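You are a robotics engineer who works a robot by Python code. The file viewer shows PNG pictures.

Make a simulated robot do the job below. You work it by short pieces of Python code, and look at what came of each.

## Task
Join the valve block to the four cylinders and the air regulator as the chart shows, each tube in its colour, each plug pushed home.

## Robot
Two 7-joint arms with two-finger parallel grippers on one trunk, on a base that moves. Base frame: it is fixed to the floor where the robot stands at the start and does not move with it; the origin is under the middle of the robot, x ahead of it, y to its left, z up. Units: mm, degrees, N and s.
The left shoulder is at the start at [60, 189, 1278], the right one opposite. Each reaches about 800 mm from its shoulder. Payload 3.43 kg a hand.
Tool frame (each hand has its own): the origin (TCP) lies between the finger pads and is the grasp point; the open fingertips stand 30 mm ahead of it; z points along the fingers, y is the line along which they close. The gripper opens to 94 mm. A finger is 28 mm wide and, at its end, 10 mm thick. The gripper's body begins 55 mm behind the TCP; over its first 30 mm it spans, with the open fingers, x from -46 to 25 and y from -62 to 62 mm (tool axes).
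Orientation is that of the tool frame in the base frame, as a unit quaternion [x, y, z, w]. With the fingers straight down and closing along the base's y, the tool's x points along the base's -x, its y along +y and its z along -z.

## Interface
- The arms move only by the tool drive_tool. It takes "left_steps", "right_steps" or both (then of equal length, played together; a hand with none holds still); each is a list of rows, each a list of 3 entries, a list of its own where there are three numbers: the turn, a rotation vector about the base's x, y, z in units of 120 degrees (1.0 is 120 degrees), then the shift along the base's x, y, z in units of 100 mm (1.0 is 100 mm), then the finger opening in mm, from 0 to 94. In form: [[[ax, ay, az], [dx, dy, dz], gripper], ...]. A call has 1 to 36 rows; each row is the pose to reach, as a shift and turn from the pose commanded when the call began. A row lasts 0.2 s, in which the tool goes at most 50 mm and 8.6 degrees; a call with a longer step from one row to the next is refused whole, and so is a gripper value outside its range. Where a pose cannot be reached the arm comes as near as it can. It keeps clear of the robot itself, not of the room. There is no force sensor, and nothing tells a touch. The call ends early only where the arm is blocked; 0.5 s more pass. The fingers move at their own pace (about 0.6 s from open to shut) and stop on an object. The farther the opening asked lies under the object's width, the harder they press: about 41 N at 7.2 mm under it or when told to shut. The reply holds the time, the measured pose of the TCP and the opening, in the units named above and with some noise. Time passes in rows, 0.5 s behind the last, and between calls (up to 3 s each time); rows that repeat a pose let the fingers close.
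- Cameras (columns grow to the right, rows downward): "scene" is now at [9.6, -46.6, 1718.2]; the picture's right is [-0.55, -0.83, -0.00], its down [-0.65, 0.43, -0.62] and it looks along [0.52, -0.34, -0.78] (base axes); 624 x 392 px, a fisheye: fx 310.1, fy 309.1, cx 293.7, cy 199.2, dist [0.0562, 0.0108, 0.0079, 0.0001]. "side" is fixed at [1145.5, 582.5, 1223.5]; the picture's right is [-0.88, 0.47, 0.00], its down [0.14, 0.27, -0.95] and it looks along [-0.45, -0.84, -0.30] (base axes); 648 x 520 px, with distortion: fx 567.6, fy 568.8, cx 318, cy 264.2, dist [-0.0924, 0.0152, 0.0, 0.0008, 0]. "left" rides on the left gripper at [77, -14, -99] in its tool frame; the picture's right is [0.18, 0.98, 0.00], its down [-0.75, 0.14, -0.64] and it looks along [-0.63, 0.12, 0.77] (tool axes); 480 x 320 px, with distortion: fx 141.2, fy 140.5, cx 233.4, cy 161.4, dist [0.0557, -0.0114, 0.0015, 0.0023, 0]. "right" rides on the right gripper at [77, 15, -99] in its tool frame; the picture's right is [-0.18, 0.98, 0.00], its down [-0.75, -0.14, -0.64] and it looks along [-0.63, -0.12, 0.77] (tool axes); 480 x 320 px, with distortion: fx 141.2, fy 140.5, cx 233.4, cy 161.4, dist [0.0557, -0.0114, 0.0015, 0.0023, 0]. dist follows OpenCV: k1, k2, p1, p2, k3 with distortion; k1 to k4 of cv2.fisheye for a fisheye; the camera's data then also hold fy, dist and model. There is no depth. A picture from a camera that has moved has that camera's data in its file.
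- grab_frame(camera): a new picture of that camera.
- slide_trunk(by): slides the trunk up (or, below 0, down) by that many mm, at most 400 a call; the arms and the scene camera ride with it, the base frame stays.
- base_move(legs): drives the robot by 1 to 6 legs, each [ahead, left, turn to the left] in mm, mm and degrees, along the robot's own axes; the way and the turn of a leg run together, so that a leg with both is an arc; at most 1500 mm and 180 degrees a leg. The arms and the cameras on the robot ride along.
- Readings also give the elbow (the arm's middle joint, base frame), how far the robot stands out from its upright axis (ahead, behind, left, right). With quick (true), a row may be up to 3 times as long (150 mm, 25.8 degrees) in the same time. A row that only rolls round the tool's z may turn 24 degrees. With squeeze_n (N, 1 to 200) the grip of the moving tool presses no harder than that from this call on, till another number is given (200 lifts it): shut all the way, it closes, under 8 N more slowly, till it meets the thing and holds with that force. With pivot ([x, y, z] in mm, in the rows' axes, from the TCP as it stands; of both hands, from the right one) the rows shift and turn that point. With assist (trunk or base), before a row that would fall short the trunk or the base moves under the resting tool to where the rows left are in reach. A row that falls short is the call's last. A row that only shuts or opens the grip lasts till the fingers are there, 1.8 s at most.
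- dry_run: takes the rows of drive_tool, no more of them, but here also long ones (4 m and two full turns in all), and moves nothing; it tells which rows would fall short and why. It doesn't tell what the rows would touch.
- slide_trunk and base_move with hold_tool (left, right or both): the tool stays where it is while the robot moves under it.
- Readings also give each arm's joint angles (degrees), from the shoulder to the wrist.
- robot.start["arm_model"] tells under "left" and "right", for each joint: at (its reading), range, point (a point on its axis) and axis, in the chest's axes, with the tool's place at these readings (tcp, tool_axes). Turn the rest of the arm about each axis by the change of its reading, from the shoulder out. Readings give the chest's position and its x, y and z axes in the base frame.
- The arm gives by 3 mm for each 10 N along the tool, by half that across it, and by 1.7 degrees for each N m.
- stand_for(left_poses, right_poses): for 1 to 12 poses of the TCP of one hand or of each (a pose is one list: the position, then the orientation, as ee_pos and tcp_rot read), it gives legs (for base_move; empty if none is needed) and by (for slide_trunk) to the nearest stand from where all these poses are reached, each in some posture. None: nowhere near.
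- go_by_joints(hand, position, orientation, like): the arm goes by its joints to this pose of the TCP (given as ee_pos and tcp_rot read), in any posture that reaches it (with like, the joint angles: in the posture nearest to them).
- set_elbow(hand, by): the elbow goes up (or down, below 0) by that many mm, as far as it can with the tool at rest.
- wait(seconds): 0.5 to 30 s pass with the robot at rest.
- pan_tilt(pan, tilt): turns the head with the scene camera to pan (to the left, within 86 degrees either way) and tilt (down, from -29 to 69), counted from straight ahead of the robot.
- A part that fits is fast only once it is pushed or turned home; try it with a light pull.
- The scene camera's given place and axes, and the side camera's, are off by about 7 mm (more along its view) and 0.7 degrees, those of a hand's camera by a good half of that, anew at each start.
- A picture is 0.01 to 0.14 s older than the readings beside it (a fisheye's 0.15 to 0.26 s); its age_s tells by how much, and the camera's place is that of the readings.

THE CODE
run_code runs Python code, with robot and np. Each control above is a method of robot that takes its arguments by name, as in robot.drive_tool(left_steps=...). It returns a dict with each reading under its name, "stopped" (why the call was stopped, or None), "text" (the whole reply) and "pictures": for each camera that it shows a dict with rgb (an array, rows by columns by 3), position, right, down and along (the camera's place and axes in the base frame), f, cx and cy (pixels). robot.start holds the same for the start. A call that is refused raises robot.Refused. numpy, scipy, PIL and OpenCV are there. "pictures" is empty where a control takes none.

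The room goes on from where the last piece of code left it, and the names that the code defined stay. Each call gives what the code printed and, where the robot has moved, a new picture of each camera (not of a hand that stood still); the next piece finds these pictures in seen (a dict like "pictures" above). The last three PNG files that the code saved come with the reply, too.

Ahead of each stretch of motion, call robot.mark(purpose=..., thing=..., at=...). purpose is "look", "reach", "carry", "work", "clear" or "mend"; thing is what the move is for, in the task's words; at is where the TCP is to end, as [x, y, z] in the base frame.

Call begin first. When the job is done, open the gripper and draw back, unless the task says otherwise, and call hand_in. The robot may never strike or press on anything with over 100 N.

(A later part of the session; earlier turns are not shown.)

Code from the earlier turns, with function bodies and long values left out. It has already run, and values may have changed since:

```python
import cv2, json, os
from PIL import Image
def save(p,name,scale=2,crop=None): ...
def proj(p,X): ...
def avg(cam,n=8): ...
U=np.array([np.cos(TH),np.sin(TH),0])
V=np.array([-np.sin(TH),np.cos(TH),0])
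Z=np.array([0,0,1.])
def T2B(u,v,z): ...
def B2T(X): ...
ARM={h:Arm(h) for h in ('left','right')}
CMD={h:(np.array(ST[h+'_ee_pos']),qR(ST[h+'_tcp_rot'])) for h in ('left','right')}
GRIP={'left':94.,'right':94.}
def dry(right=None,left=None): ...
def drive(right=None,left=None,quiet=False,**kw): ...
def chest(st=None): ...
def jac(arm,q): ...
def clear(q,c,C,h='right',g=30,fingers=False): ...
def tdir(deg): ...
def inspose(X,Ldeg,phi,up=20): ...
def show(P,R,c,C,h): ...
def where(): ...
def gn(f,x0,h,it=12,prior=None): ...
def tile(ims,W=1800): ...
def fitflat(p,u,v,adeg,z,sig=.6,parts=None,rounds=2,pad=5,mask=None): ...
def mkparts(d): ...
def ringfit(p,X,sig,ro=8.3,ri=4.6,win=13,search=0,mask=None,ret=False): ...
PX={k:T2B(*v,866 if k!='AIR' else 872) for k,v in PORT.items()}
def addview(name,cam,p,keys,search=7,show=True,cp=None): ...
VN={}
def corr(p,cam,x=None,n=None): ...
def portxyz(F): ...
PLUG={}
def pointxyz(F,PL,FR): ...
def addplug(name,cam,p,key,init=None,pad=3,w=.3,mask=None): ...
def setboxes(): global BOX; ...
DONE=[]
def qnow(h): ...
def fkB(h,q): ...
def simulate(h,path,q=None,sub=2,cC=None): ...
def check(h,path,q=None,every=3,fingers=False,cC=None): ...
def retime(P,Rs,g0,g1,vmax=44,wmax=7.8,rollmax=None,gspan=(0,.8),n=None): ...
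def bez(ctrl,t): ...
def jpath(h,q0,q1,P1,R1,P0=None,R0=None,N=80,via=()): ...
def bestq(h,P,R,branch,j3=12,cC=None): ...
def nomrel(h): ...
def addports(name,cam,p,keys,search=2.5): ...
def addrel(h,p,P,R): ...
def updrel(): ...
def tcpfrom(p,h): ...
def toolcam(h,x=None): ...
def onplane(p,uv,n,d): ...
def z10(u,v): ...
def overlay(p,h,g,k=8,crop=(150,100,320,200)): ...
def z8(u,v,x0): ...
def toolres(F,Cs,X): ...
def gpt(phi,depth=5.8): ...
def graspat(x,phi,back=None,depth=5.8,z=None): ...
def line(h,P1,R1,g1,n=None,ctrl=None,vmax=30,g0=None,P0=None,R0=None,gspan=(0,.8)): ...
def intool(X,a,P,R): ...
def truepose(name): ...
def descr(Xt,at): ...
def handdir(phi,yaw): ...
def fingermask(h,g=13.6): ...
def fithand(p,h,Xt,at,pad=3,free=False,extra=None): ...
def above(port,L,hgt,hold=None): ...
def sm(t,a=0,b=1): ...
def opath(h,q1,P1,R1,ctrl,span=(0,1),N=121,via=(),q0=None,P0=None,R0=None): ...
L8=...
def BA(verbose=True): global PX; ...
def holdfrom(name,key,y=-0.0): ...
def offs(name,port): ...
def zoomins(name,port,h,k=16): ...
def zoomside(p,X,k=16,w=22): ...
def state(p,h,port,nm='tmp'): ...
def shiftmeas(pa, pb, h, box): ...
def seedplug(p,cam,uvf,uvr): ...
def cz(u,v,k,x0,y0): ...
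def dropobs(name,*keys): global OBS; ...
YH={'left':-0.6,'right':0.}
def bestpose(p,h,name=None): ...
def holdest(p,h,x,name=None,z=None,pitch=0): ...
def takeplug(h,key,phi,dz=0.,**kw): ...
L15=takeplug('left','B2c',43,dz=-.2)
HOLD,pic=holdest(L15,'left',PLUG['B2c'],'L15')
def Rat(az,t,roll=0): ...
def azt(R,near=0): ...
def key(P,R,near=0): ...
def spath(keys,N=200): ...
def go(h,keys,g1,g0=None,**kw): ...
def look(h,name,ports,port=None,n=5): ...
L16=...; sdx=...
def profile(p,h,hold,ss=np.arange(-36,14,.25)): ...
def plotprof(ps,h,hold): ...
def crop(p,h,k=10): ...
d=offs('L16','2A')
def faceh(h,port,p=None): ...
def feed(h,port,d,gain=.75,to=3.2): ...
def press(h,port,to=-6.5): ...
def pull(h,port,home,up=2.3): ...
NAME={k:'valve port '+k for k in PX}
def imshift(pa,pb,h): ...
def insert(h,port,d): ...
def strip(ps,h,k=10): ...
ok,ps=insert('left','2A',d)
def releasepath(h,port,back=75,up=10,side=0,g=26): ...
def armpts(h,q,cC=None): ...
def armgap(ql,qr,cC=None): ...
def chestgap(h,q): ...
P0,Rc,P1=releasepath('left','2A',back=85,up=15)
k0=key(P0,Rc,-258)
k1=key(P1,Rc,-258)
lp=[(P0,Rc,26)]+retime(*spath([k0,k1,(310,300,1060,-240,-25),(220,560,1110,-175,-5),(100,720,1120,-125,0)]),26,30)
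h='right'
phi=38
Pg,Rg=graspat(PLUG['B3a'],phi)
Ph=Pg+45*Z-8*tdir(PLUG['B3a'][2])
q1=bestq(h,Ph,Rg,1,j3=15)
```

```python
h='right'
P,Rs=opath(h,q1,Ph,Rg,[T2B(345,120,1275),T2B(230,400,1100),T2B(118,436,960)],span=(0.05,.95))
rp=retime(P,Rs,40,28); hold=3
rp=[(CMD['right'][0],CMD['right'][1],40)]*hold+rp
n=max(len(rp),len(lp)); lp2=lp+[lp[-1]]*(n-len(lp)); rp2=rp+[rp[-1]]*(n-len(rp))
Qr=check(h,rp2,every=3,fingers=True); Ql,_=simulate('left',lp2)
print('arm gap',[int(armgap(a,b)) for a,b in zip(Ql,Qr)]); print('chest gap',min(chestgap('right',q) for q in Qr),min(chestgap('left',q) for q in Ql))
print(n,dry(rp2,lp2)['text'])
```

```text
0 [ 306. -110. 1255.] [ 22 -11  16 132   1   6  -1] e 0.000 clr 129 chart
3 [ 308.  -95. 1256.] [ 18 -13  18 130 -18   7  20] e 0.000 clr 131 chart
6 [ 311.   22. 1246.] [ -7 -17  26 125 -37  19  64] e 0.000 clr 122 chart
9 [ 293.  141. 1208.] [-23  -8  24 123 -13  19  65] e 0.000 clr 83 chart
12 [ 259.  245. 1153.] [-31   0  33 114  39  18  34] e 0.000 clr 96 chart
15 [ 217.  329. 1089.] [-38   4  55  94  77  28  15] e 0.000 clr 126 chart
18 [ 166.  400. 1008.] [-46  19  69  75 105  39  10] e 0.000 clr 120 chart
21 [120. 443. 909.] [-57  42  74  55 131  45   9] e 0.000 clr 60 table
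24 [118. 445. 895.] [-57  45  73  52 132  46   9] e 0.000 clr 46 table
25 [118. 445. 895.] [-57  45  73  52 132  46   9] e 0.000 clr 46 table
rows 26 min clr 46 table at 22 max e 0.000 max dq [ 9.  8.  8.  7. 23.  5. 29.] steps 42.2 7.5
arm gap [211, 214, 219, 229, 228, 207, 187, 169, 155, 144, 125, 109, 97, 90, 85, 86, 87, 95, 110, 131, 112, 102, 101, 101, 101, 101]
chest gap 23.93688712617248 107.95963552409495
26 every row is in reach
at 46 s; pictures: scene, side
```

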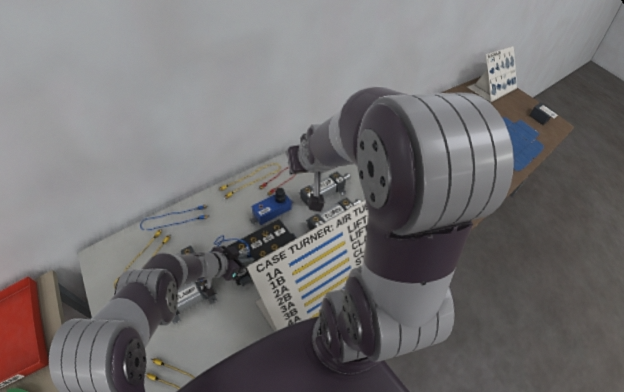

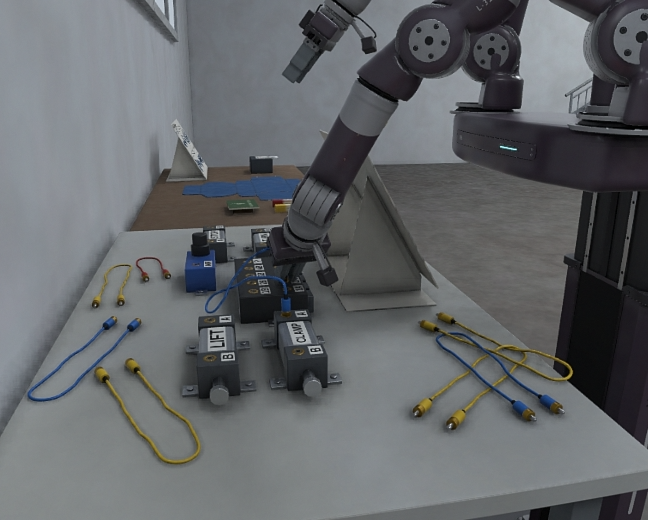

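```python
def release(h,port,back=85,up=15,side=0,g=26,g1=30):
    P0,Rc,P1=releasepath(h,port,back,up,side); zt=Rc[:,2]
    robot.mark(purpose='clear',thing='let go of the plug in '+NAME[port],at=P1.tolist())
    path=[(P0,Rc,g)]+line(h,P1,Rc,g1,g0=g,P0=P0,R0=Rc,ctrl=[P0-zt*back*.6],vmax=40)
    drive(**{h:path})
    if port not in DONE: DONE.append(port)
    setboxes()
def sideview(name='a.png',crop=(0,180,620,520),k=3,n=2):
    global sdx
    sdx=avg('side',n); save(sdx,name,k,crop)
release('left','2A'); sideview('a.png',(130,180,600,480))
```

```text
left T [346.1 126.3 982.2] err(uvz) [-0.14, 1.02, 0.56] ang 0.43 w 29.5 q [-22.2, 23.3, 80.9, 47.1, 88.9, 34.5, -135.4] chest z 1278.9
at 47 s; pictures: scene, left, side, a.png
```

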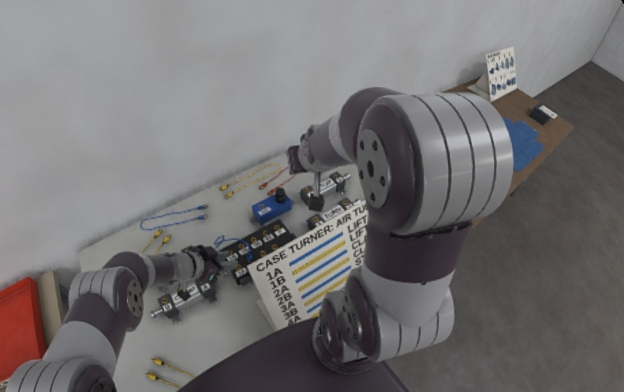

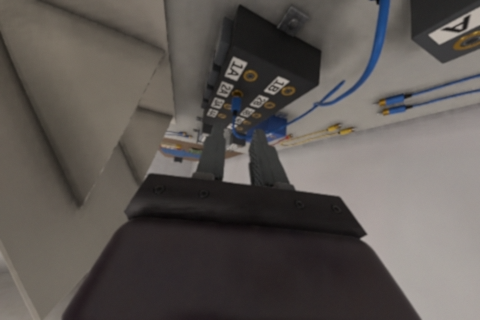

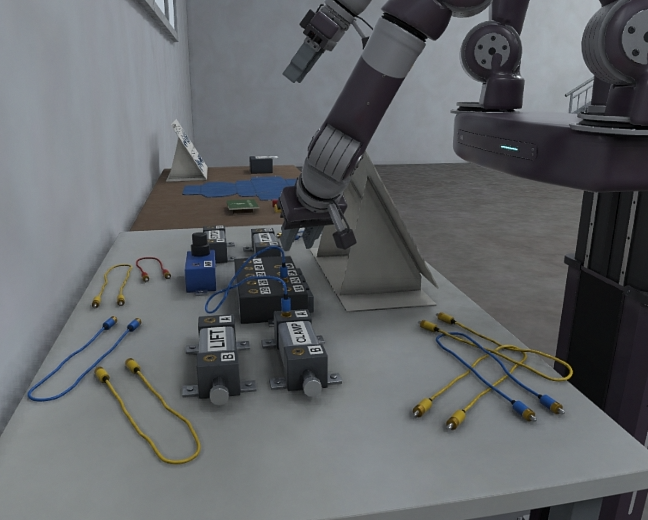

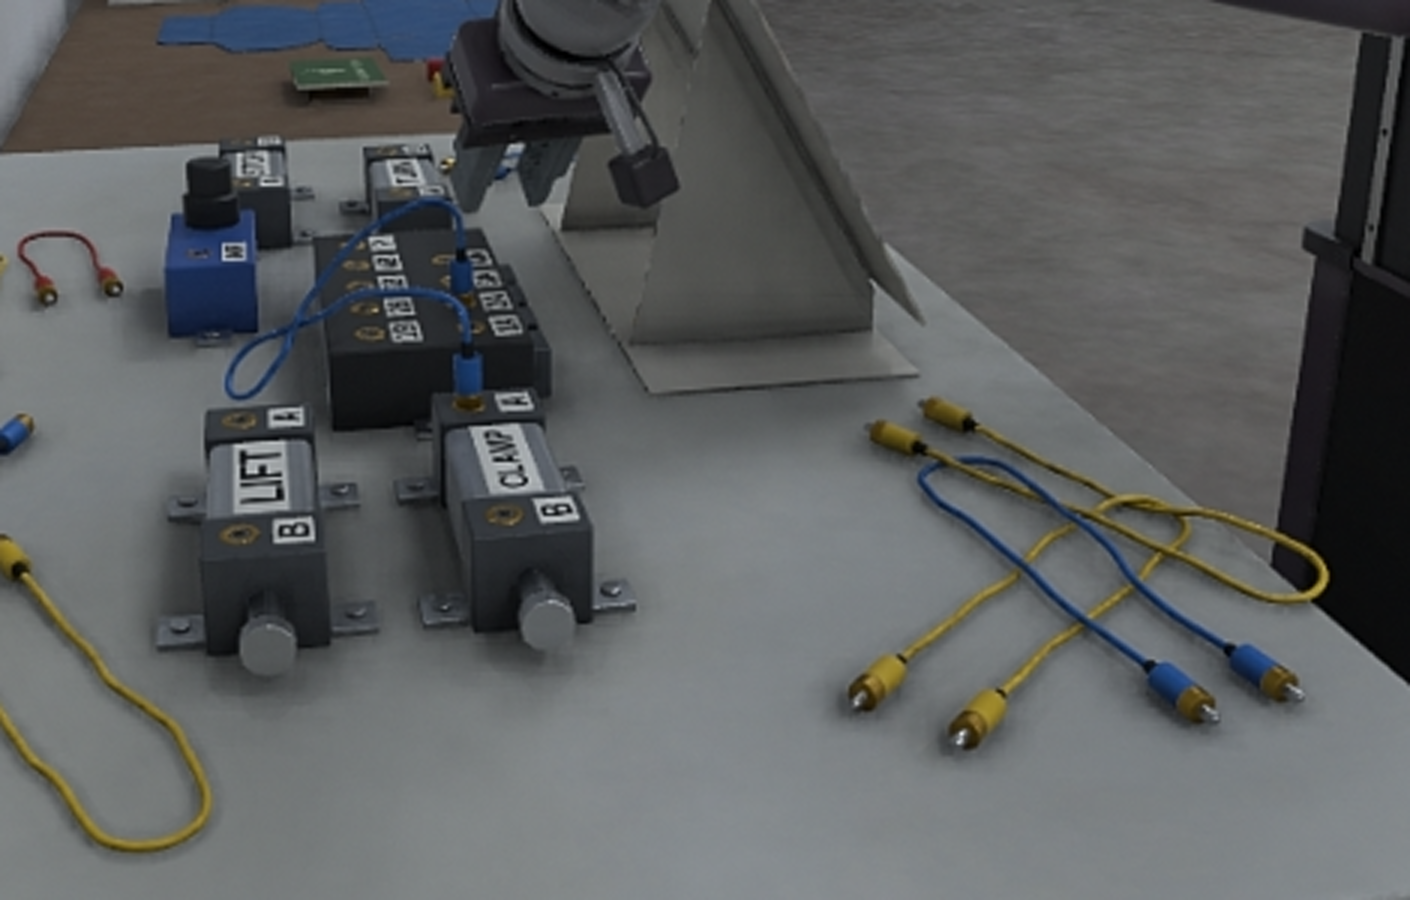

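```python
lp=go('left',[(310,300,1060,-240,-25),(220,560,1110,-175,-5),(100,720,1120,-125,0)],30)
h='right'; q0=qnow(h); q1=bestq(h,Ph,Rg,1,j3=44); print(q1)
P,Rs=jpath(h,q0,q1,Ph,Rg,via=[q0*.35+q1*.65+np.array([0,-16,0,-4,0,0,0])],N=120)
rp=retime(P,Rs,40,28); rp=[(CMD['right'][0],CMD['right'][1],40)]*max(0,len(lp)-len(rp))+rp
n=max(len(rp),len(lp)); lp2=lp+[lp[-1]]*(n-len(lp)); rp2=rp
Qr=check(h,rp2,every=3,fingers=True); Ql,_=simulate('left',lp2)
gap=[int(armgap(a,b)) for a,b in zip(Ql,Qr)]; print('arm gap',gap); cg=min(chestgap('right',q) for q in Qr); print('chest gap',cg)
t=dry(rp2,lp2)['text']; print(n,t); mc=min(clear(q,*chest(),h,30,True)[0] for q in Qr)
if t.startswith('every') and min(gap)>50 and mc>35 and cg>15:
    robot.mark(purpose='reach',thing='second blue tube, first plug (for valve port 1A)',at=Pg.tolist())
    r=drive(rp2,lp2); R3=avg('right',4); sideview('b.png'); save(R3,'c.png',3)
    pics=[addplug('R3','right',R3,k) for k in ('B3a','Y3a','Y3b')]
    Image.fromarray(tile(pics)).save('a.png')
```

```text
[-56.6  58.8  44.   78.5 138.1  53.   -1.2]
0 [ 306. -110. 1255.] [ 22 -11  16 131   3   5  -3] e 0.000 clr 129 chart
3 [ 341.  -36. 1224.] [ 12  -4  19 124  22  12  -5] e 0.000 clr 127 chart
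6 [ 362.   80. 1184.] [ -1   4  25 114  44  20  -4] e 0.000 clr 107 chart
9 [ 354.  199. 1145.] [-13  13  30 105  64  27  -3] e 0.000 clr 96 chart
12 [ 318.  311. 1103.] [-25  22  35  96  84  34  -2] e 0.000 clr 120 chart
15 [ 256.  403. 1045.] [-37  33  41  87 104  41   0] e 0.000 clr 126 chart
18 [175. 450. 963.] [-49  46  47  78 124  48   0] e 0.000 clr 111 table
21 [118. 445. 895.] [-57  56  51  73 137  51   1] e 0.000 clr 46 table
rows 22 min clr 46 table at 21 max e 0.000 max dq [5. 5. 2. 4. 8. 3. 1.] steps 41.8 7.3
arm gap [231, 237, 243, 240, 224, 213, 201, 188, 174, 161, 147, 135, 125, 119, 118, 123, 134, 150, 132, 113, 97, 91]
chest gap 38.32512282018729
22 every row is in reach
right T [116.3 443.4 897.9] err(uvz) [-1.88, -1.53, 2.83] ang 0.38 w 28.7 q [-56.9, 57.2, 47.2, 76.8, 138.2, 52.8, -0.8] chest z 1281.0
left T [  99.8  720.7 1119.3] err(uvz) [-0.24, 0.66, -0.7] ang 0.18 w 29.5 q [68.2, 16.9, 20.4, 111.4, -0.5, 31.2, -12.8] chest z 1281.0
R3 B3a [112.7 487.4 100.2] e 5.7
R3 Y3a [252.5 449.9  40.7] e 6.6
R3 Y3b [219. 483.  42.] e 3.8
at 53 s; pictures: scene, right, left, side, b.png, c.png, a.png
```

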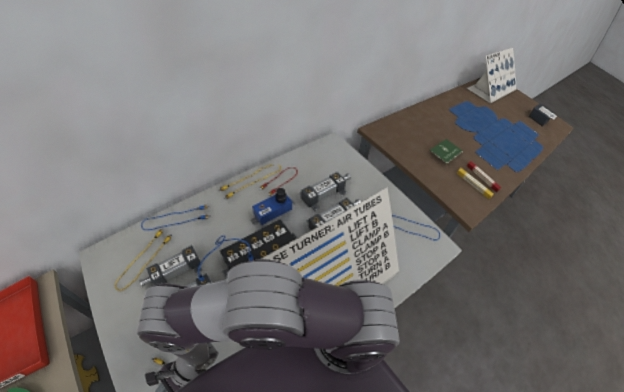

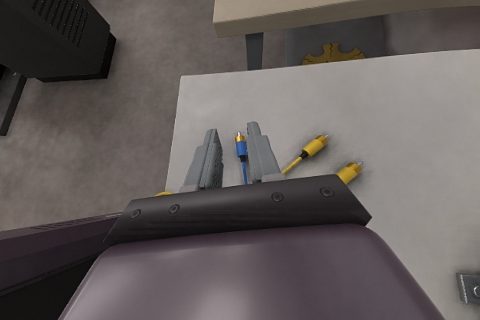

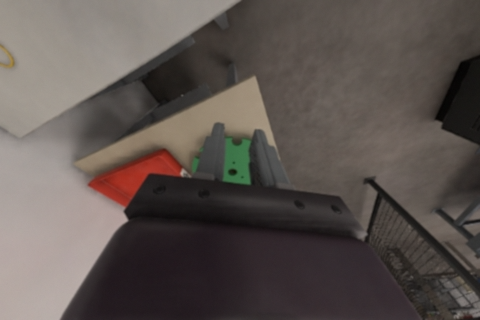

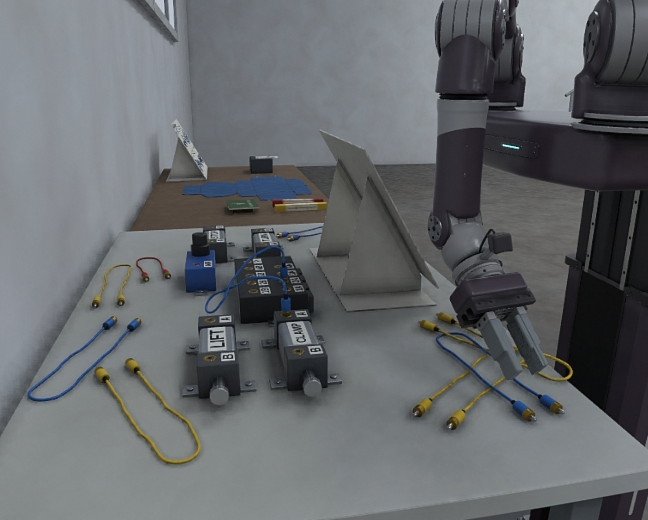

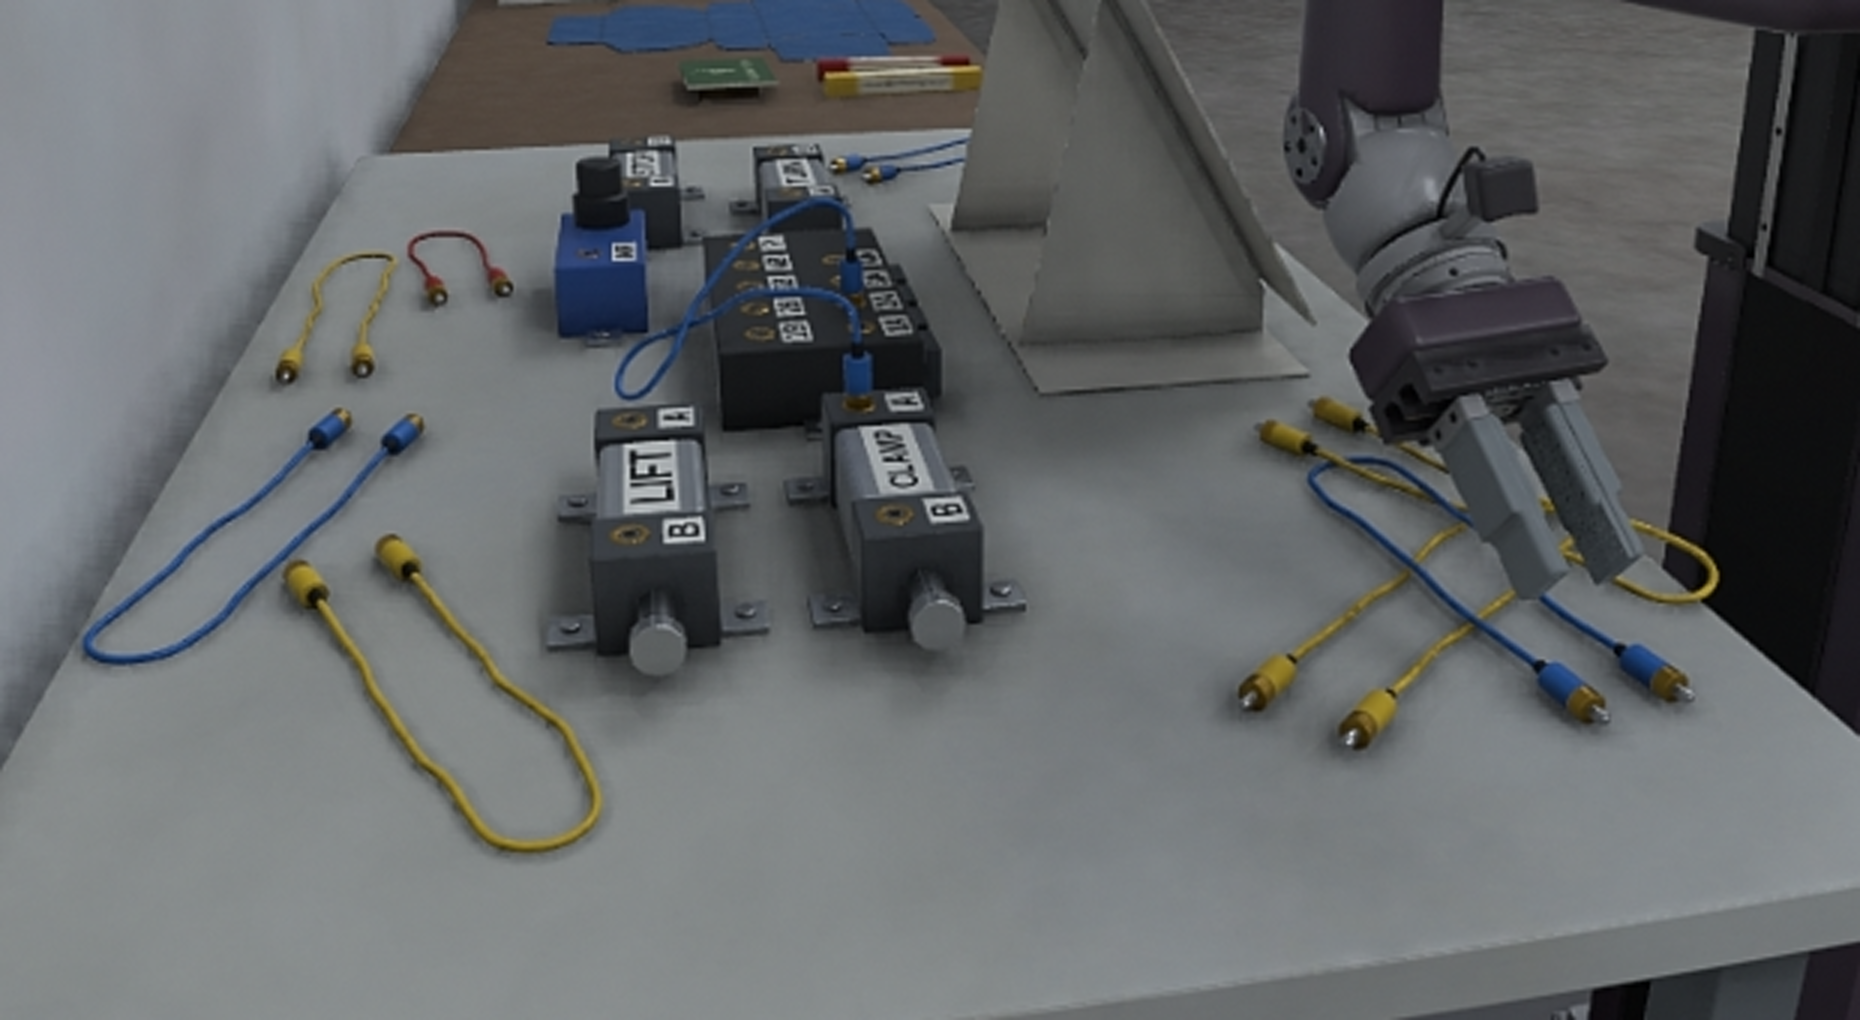

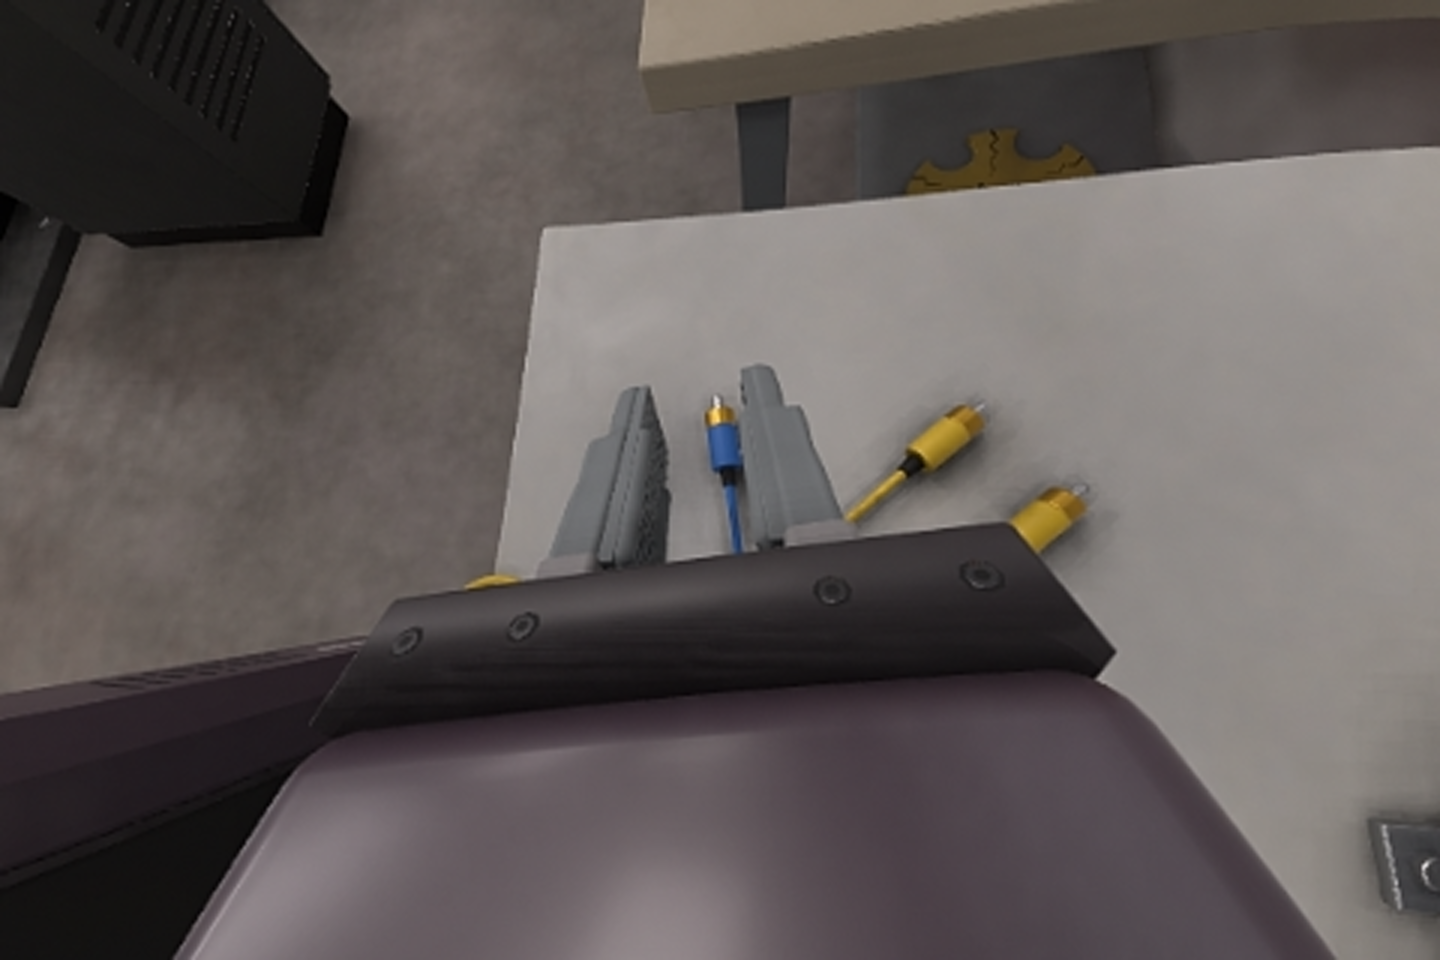

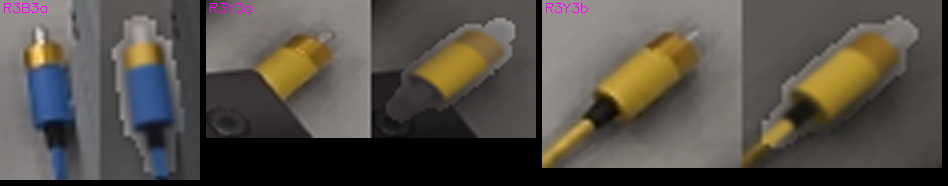

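```python
dropobs('R3','Y3a'); BA(); print(PLUG['B3a'],VN['R3'].round(2).tolist())
print('cam err',B2T(tcpfrom(R3,'right')[0])-B2T(CMD['right'][0]),'true err',B2T(truepose('R3')[0])-B2T(CMD['right'][0]))
R4=takeplug('right','B3a',38,dz=-.5)
pics=[addplug('R4','right',R4,k) for k in ('Y3b','B3b')]
Image.fromarray(tile(pics+[crop(R4,'right')])).save('a.png'); save(R4,'b.png',6,(130,70,380,200))
print('cam err',B2T(tcpfrom(R4,'right')[0])-B2T(CMD['right'][0]))
```

```text
vu 392.91(0.42) vv -0.24(0.66) vz 870.37(0.47) yaw -0.55(0.10) sv 44.04(0.16) su 59.59(0.26) cl 130.00(0.37) cz 870.09(0.45) Lu 501.25(0.49) Lv 268.51(0.53) Cu 381.20(0.32) Cv 270.23(0.40) Su 495.75(1.01) Sv -331.83(1.32) Tu 376.73(0.72) Tv -280.41(1.16) Au 524.55(4.06) Av -90.11(1.41) Az 871.84(5.41) zpl 826.68(0.47) dg 0.87(0.16) tz 29.65(0.38) fw 13.60(0.14) sx 24.31(0.63) sz -64.23(0.57) sy1 21.59(0.31) sy2 39.52(0.50)
scene [-1.8, -1.67, -10.95, -0.15, -0.04, 0.45] [2.85, 3.06, 1.55, 0.16, 0.16, 0.11]
side [-1.18, 2.25, 1.82, -0.03, -0.19, 0.03] [1.4, 0.84, 1.11, 0.05, 0.08, 0.07]
left [-4.34, 2.47, -0.68, -0.07, 0.11, 0.34] [0.24, 0.32, 0.4, 0.08, 0.07, 0.06]
right [-0.61, 2.35, 3.42, 0.21, -0.02, 0.3] [0.24, 0.34, 0.48, 0.1, 0.08, 0.09]
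[111.6 487.1  99.6] [-0.8, 0.12, 0.25, -0.01, -0.08, -0.01]
cam err [-0.8 -1.2  1.9] true err [-1.8 -1.3  1.8]
right T [115.  451.6 849.3] err(uvz) [-2.37, -1.34, -0.35] ang 0.39 w 12.5 q [-57.9, 66.5, 48.1, 64.5, 137.9, 51.2, 1.1] chest z 1281.0
R4 Y3b [217.  483.5  41.5] e 3.8
R4 B3b [ 68.6 482.6  96.8] e 6.0
cam err [-2.6  0.2  0.3]
at 56 s; pictures: scene, right, side, a.png, b.png
```

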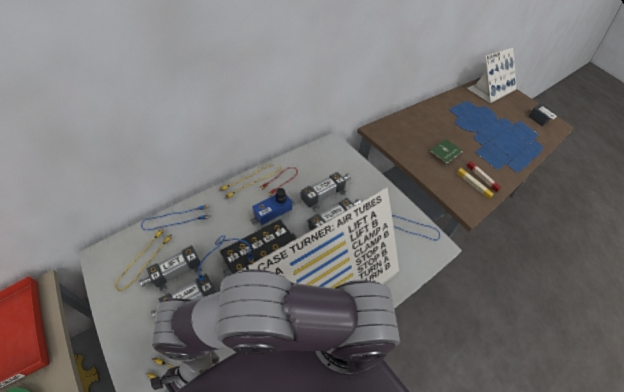

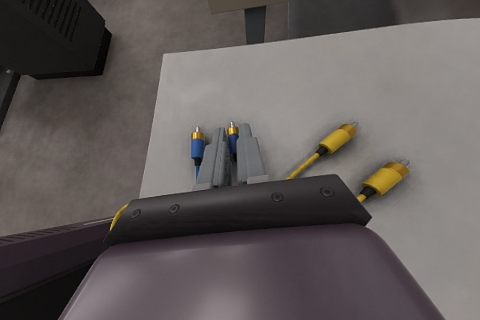

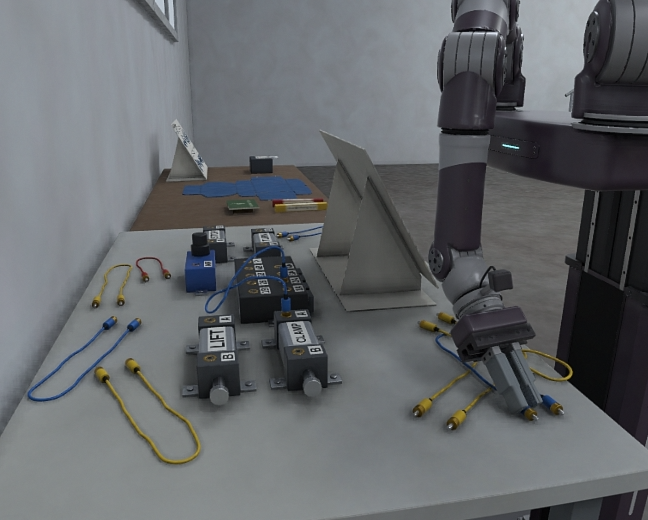

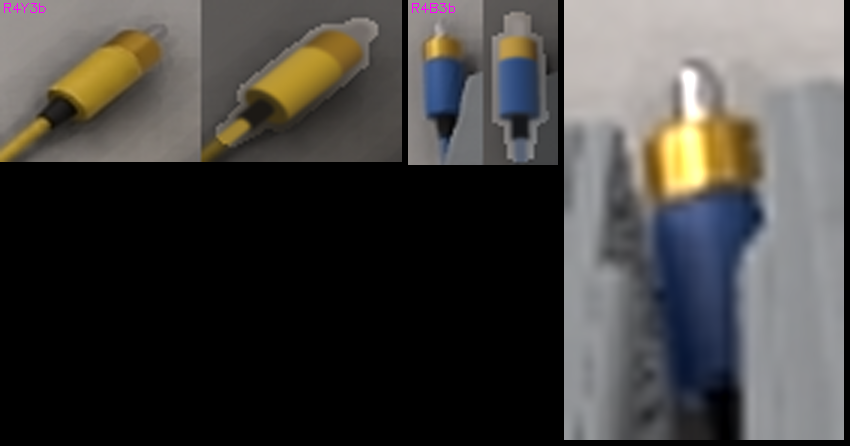

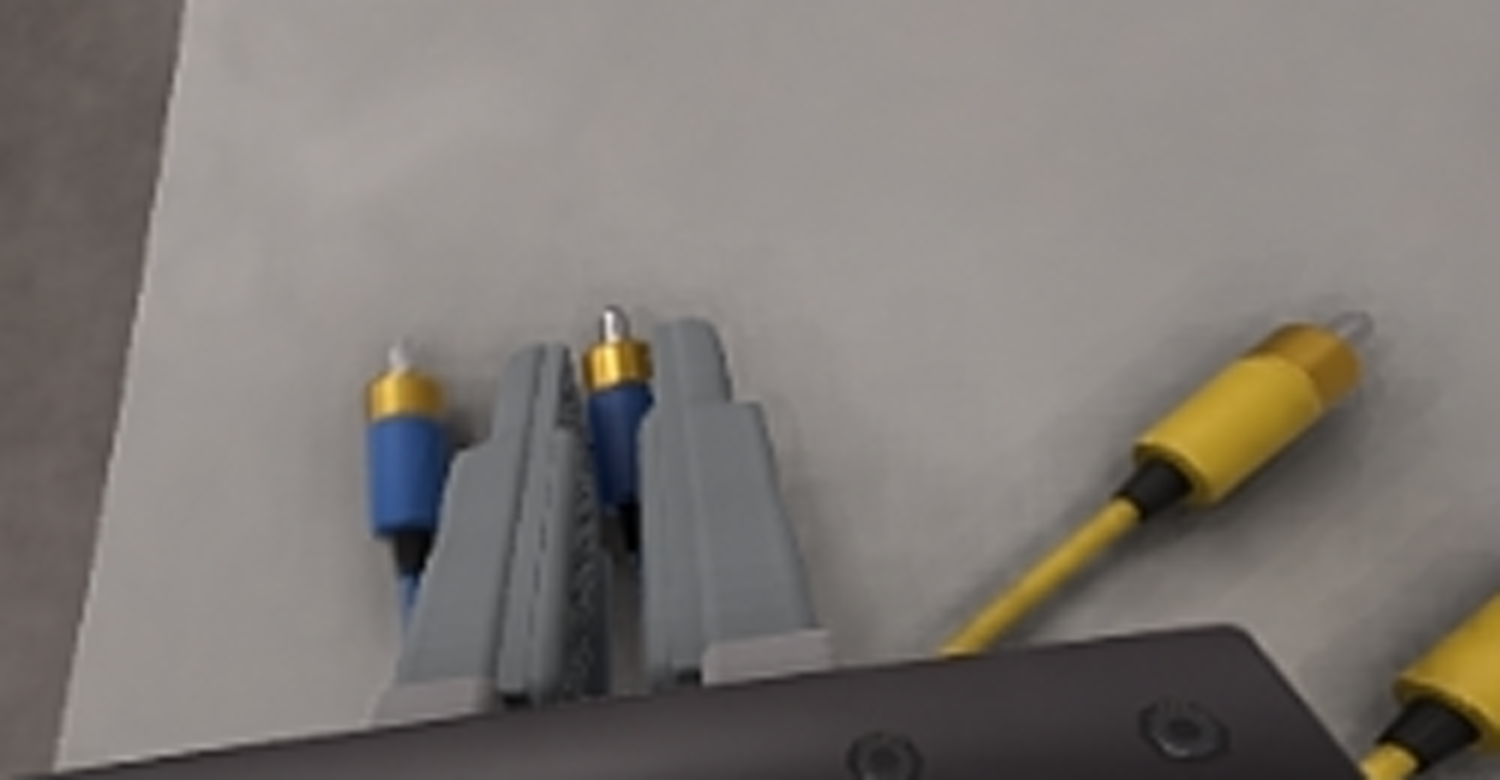

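```python
dropobs('R4','B3b'); BA(False); print(VN['R4'].round(2).tolist())
HOLD,pic=holdest(R4,'right',PLUG['B3a'],'R4')
tc=toolcam('right'); nrm=np.array([-HOLD[1][2],0,HOLD[1][0]])
Xp=onplane(tc,[cz(613,322,6,130,70)],nrm,nrm@HOLD[0])[0]; print('pin',Xp,(Xp-HOLD[0])@HOLD[1]); YH['right']=float(np.clip(Xp[1],-1,1)); HOLD=(np.array([HOLD[0][0],YH['right'],HOLD[0][2]]),HOLD[1])
def rebias(h,d):
    CMD[h]=(CMD[h][0]+d[0]*U+d[1]*V+d[2]*Z,CMD[h][1])
rebias('right',(-2.0,-.7,.5))
h='right'; P2,R2=above('1A',106,20); k2=key(P2,R2,100); print(k2)
path=go(h,[(130,440,925,100,42),(235,310,1010,102,2),(325,160,985,105,-30),k2],0)
Q=check(h,path,every=2,fingers=True); print(min(chestgap(h,q) for q in Q),dry(path)['text'])
Image.fromarray(pic).save('a.png')
```

```text
[0.31, 0.47, -0.13, -0.03, 0.02, 0.02]
from table: face [3.57, 2.3, 41.79] phi 38.1 yaw -0.2 depth 6.3 foot s -19.9 front corner s -3.0
in hand face [3.63, 0.13, 41.86] phi 38.1 yaw 0.0 depth 6.3 foot s -20.0 front corner s -3.1 x [0.1, 0.13] e 7.1
pin [ 7.9 -0.5 47.3] 6.888648553051014
[358.1 110.5 925.6 106.  -38.1   0. ]
0 [117. 452. 864.] [-58  63  49  67 137  50   1] e 0.000 clr 14 table
2 [133. 438. 931.] [-57  46  47  82 131  37   7] e 0.000 clr 79 table
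4 [167. 399. 976.] [-53  40  33  96 109  20  25] e 0.000 clr 123 table
6 [ 207.  348. 1003.] [-49  52  -3 116  54  12  75] e 0.000 clr 151 table
8 [ 247.  293. 1010.] [-45  55 -10 117  -5  20 128] e 0.000 clr 140 Ccyl
10 [ 285.  229. 1002.] [-41  58  -9 113 -31  29 146] e 0.000 clr 103 plugCA
12 [325. 161. 985.] [-35  64  -8 109 -49  38 156] e 0.000 clr 67 chart
14 [354. 117. 937.] [-31  74  -7 101 -61  42 162] e 0.000 clr 35 valve
15 [358. 110. 926.] [-30  76  -7  99 -62  42 163] e 0.000 clr 23 valve
rows 16 min clr 14 table at 0 max e 0.000 max dq [ 3.  9. 20. 11. 38.  9. 35.] steps 40.4 7.2
31.138372737272405 every row is in reach
at 56 s; pictures: scene, side, a.png
```

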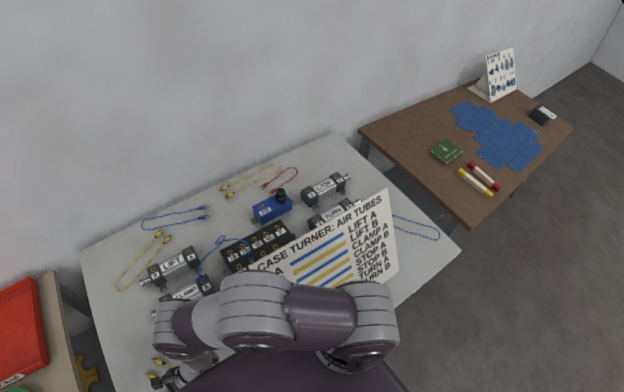

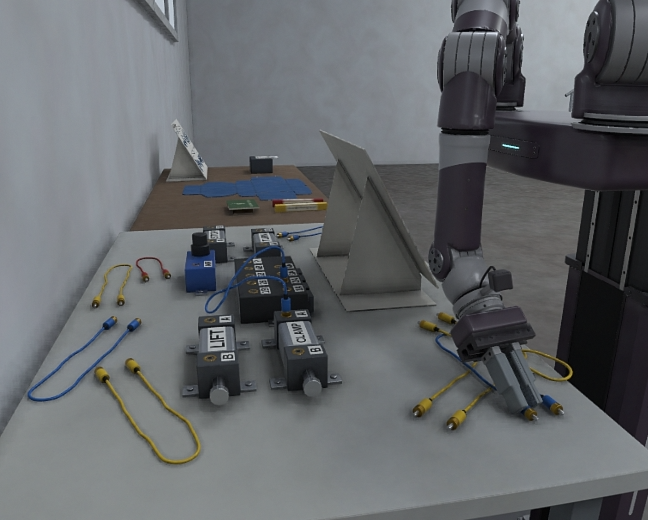

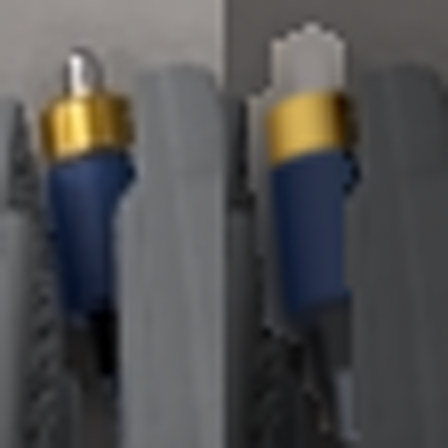

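```python
def qvia(h,q0,q1,lift):
    # joint-space control point that raises the middle of the way
    qm=(q0+q1)/2; p,R,J=jac(ARM[h],qm); Jv=J[:3,1:4]; dq=np.degrees(np.linalg.pinv(Jv)@np.array([0,0,lift])); v=np.zeros(7); v[1:4]=dq; return v
def jplan(h,P1,R1,branch,j3,g1,l0=100,l1=100,q1=None,d0=None,d1=None,**kw):
    q0=qnow(h); q1=bestq(h,P1,R1,branch,j3) if q1 is None else q1; print('goal',q1.round(0))
    c,C=chest()
    def off(q,d):
        p,R,J=jac(ARM[h],q); v=np.zeros(7); v[:4]=np.degrees(np.linalg.pinv(J[:3,:4])@(C.T@d)); return v
    d0=np.array([0,0,l0]) if d0 is None else d0[0]*U+d0[1]*V+d0[2]*Z; d1=np.array([0,0,l1]) if d1 is None else d1[0]*U+d1[1]*V+d1[2]*Z
    via=[q0+(q1-q0)*.1+off(q0,d0),q0+(q1-q0)*.9+off(q1,d1)]
    P,Rs=jpath(h,q0,q1,P1,R1,via=via,N=160); return retime(P,Rs,GRIP[h],g1,**kw)
for j3 in (10,25):
    path=jplan(h,P2,R2,-1,j3,0,170,110); Q=check(h,path,every=2,fingers=True); print(min(chestgap(h,q) for q in Q))
print(dry(path)['text'])
```

```text
goal [-30.  69.   8.  90. 119. -43. -19.]
0 [118. 450. 863.] [-57  63  49  67 137  50   1] e 0.000 clr 14 table
2 [148. 417. 910.] [-54  48  49  80 134  38  -1] e 0.000 clr 57 table
4 [188. 369. 923.] [-49  42  46  86 129  22  -2] e 0.000 clr 69 table
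6 [230. 316. 930.] [-45  42  39  91 122   8  -1] e 0.000 clr 76 table
8 [271. 258. 936.] [-41  50  21 101 117  -6  -2] e 0.000 clr 69 Ccyl
10 [310. 199. 943.] [-36  56  11 102 120 -21 -11] e 0.000 clr 49 Ccyl
12 [344. 141. 945.] [-32  62   9  97 120 -35 -17] e 0.000 clr 46 valve
14 [358. 110. 926.] [-30  69   8  91 119 -43 -19] e 0.000 clr 23 valve
rows 15 min clr 14 table at 0 max e 0.000 max dq [ 2.  8. 11.  7.  4.  8.  5.] steps 35.8 7.1
31.80233667569408
goal [-30.  61.  24.  80. 121. -44. -22.]
0 [118. 450. 863.] [-57  63  49  67 137  50   1] e 0.000 clr 14 table
2 [148. 416. 909.] [-54  48  50  80 135  38  -2] e 0.000 clr 57 table
4 [188. 368. 922.] [-49  41  48  85 132  23  -5] e 0.000 clr 68 table
6 [230. 314. 928.] [-45  39  44  88 127   7  -7] e 0.000 clr 75 table
8 [272. 257. 935.] [-41  43  35  92 123  -7  -9] e 0.000 clr 67 Ccyl
10 [311. 198. 942.] [-36  48  28  92 123 -22 -15] e 0.000 clr 47 Ccyl
12 [344. 140. 944.] [-32  54  25  86 122 -36 -19] e 0.000 clr 46 valve
14 [358. 110. 926.] [-30  61  23  80 121 -44 -22] e 0.000 clr 23 valve
rows 15 min clr 14 table at 0 max e 0.000 max dq [2. 8. 5. 7. 3. 8. 3.] steps 35.7 7.2
31.76884762883644
every row is in reach
at 56 s; pictures: scene, side
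```

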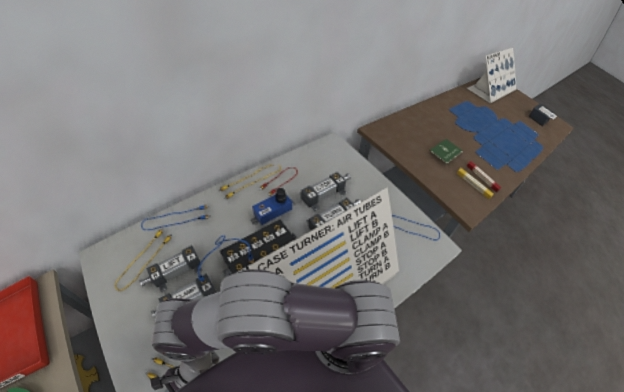

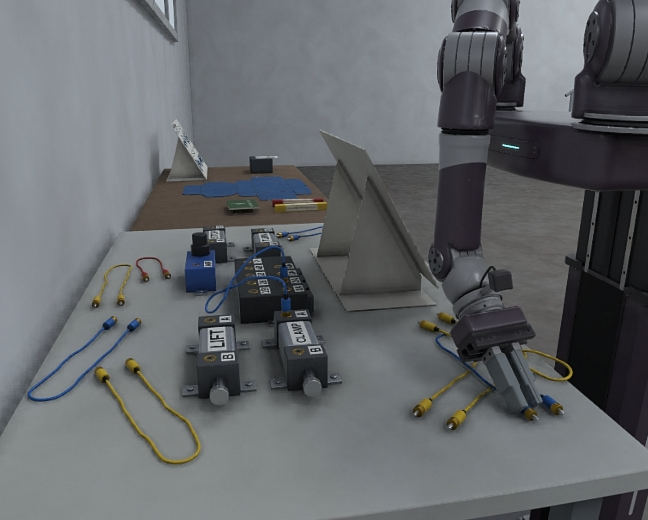

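```python
path=jplan(h,P2,R2,-1,25,0,250,170); Q=check(h,path,every=3,fingers=True); t=dry(path)['text']; print(t)
if t.startswith('every'):
    robot.mark(purpose='carry',thing='second blue tube, first plug to valve port 1A',at=above('1A',106,0)[0].tolist())
    r=drive(path); R5,sdx,pics=look('right','R5',['1A','1B','2B'])
    Image.fromarray(tile(pics+[crop(R4,h),crop(R5,h)])).save('a.png'); save(sdx,'b.png',3,(130,180,620,500)); save(R5,'c.png',8,(140,40,340,180))
```

```text
goal [-30.  61.  24.  80. 121. -44. -22.]
0 [117. 451. 864.] [-57  63  49  67 137  51   1] e 0.000 clr 14 table
3 [146. 397. 950.] [-53  37  51  89 135  36  -3] e 0.000 clr 97 table
6 [200. 316. 972.] [-46  28  47  97 130  13  -7] e 0.000 clr 118 table
9 [263. 236. 979.] [-40  33  36 100 124  -9 -11] e 0.000 clr 97 chart
12 [326. 157. 974.] [-34  44  29  92 123 -31 -19] e 0.000 clr 55 chart
15 [358. 110. 926.] [-30  60  25  79 121 -44 -22] e 0.000 clr 23 valve
rows 16 min clr 14 table at 0 max e 0.000 max dq [ 2. 10.  4.  8.  2.  8.  3.] steps 39.7 7.1
every row is in reach
right T [359.4 111.2 926. ] err(uvz) [1.29, 0.76, 0.37] ang 0.25 w 12.4 q [-30.6, 61.9, 21.4, 82.0, 120.3, -43.9, -20.5] chest z 1279.8
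R5 1A [364.4  89.2] amp 51 rel 0.12; R5 1B [423.6  88.8] amp 56 rel 0.14; R5 2B [422.9  45.5] amp 49 rel 0.14;
at 62 s; pictures: scene, right, side, a.png, b.png, c.png
```

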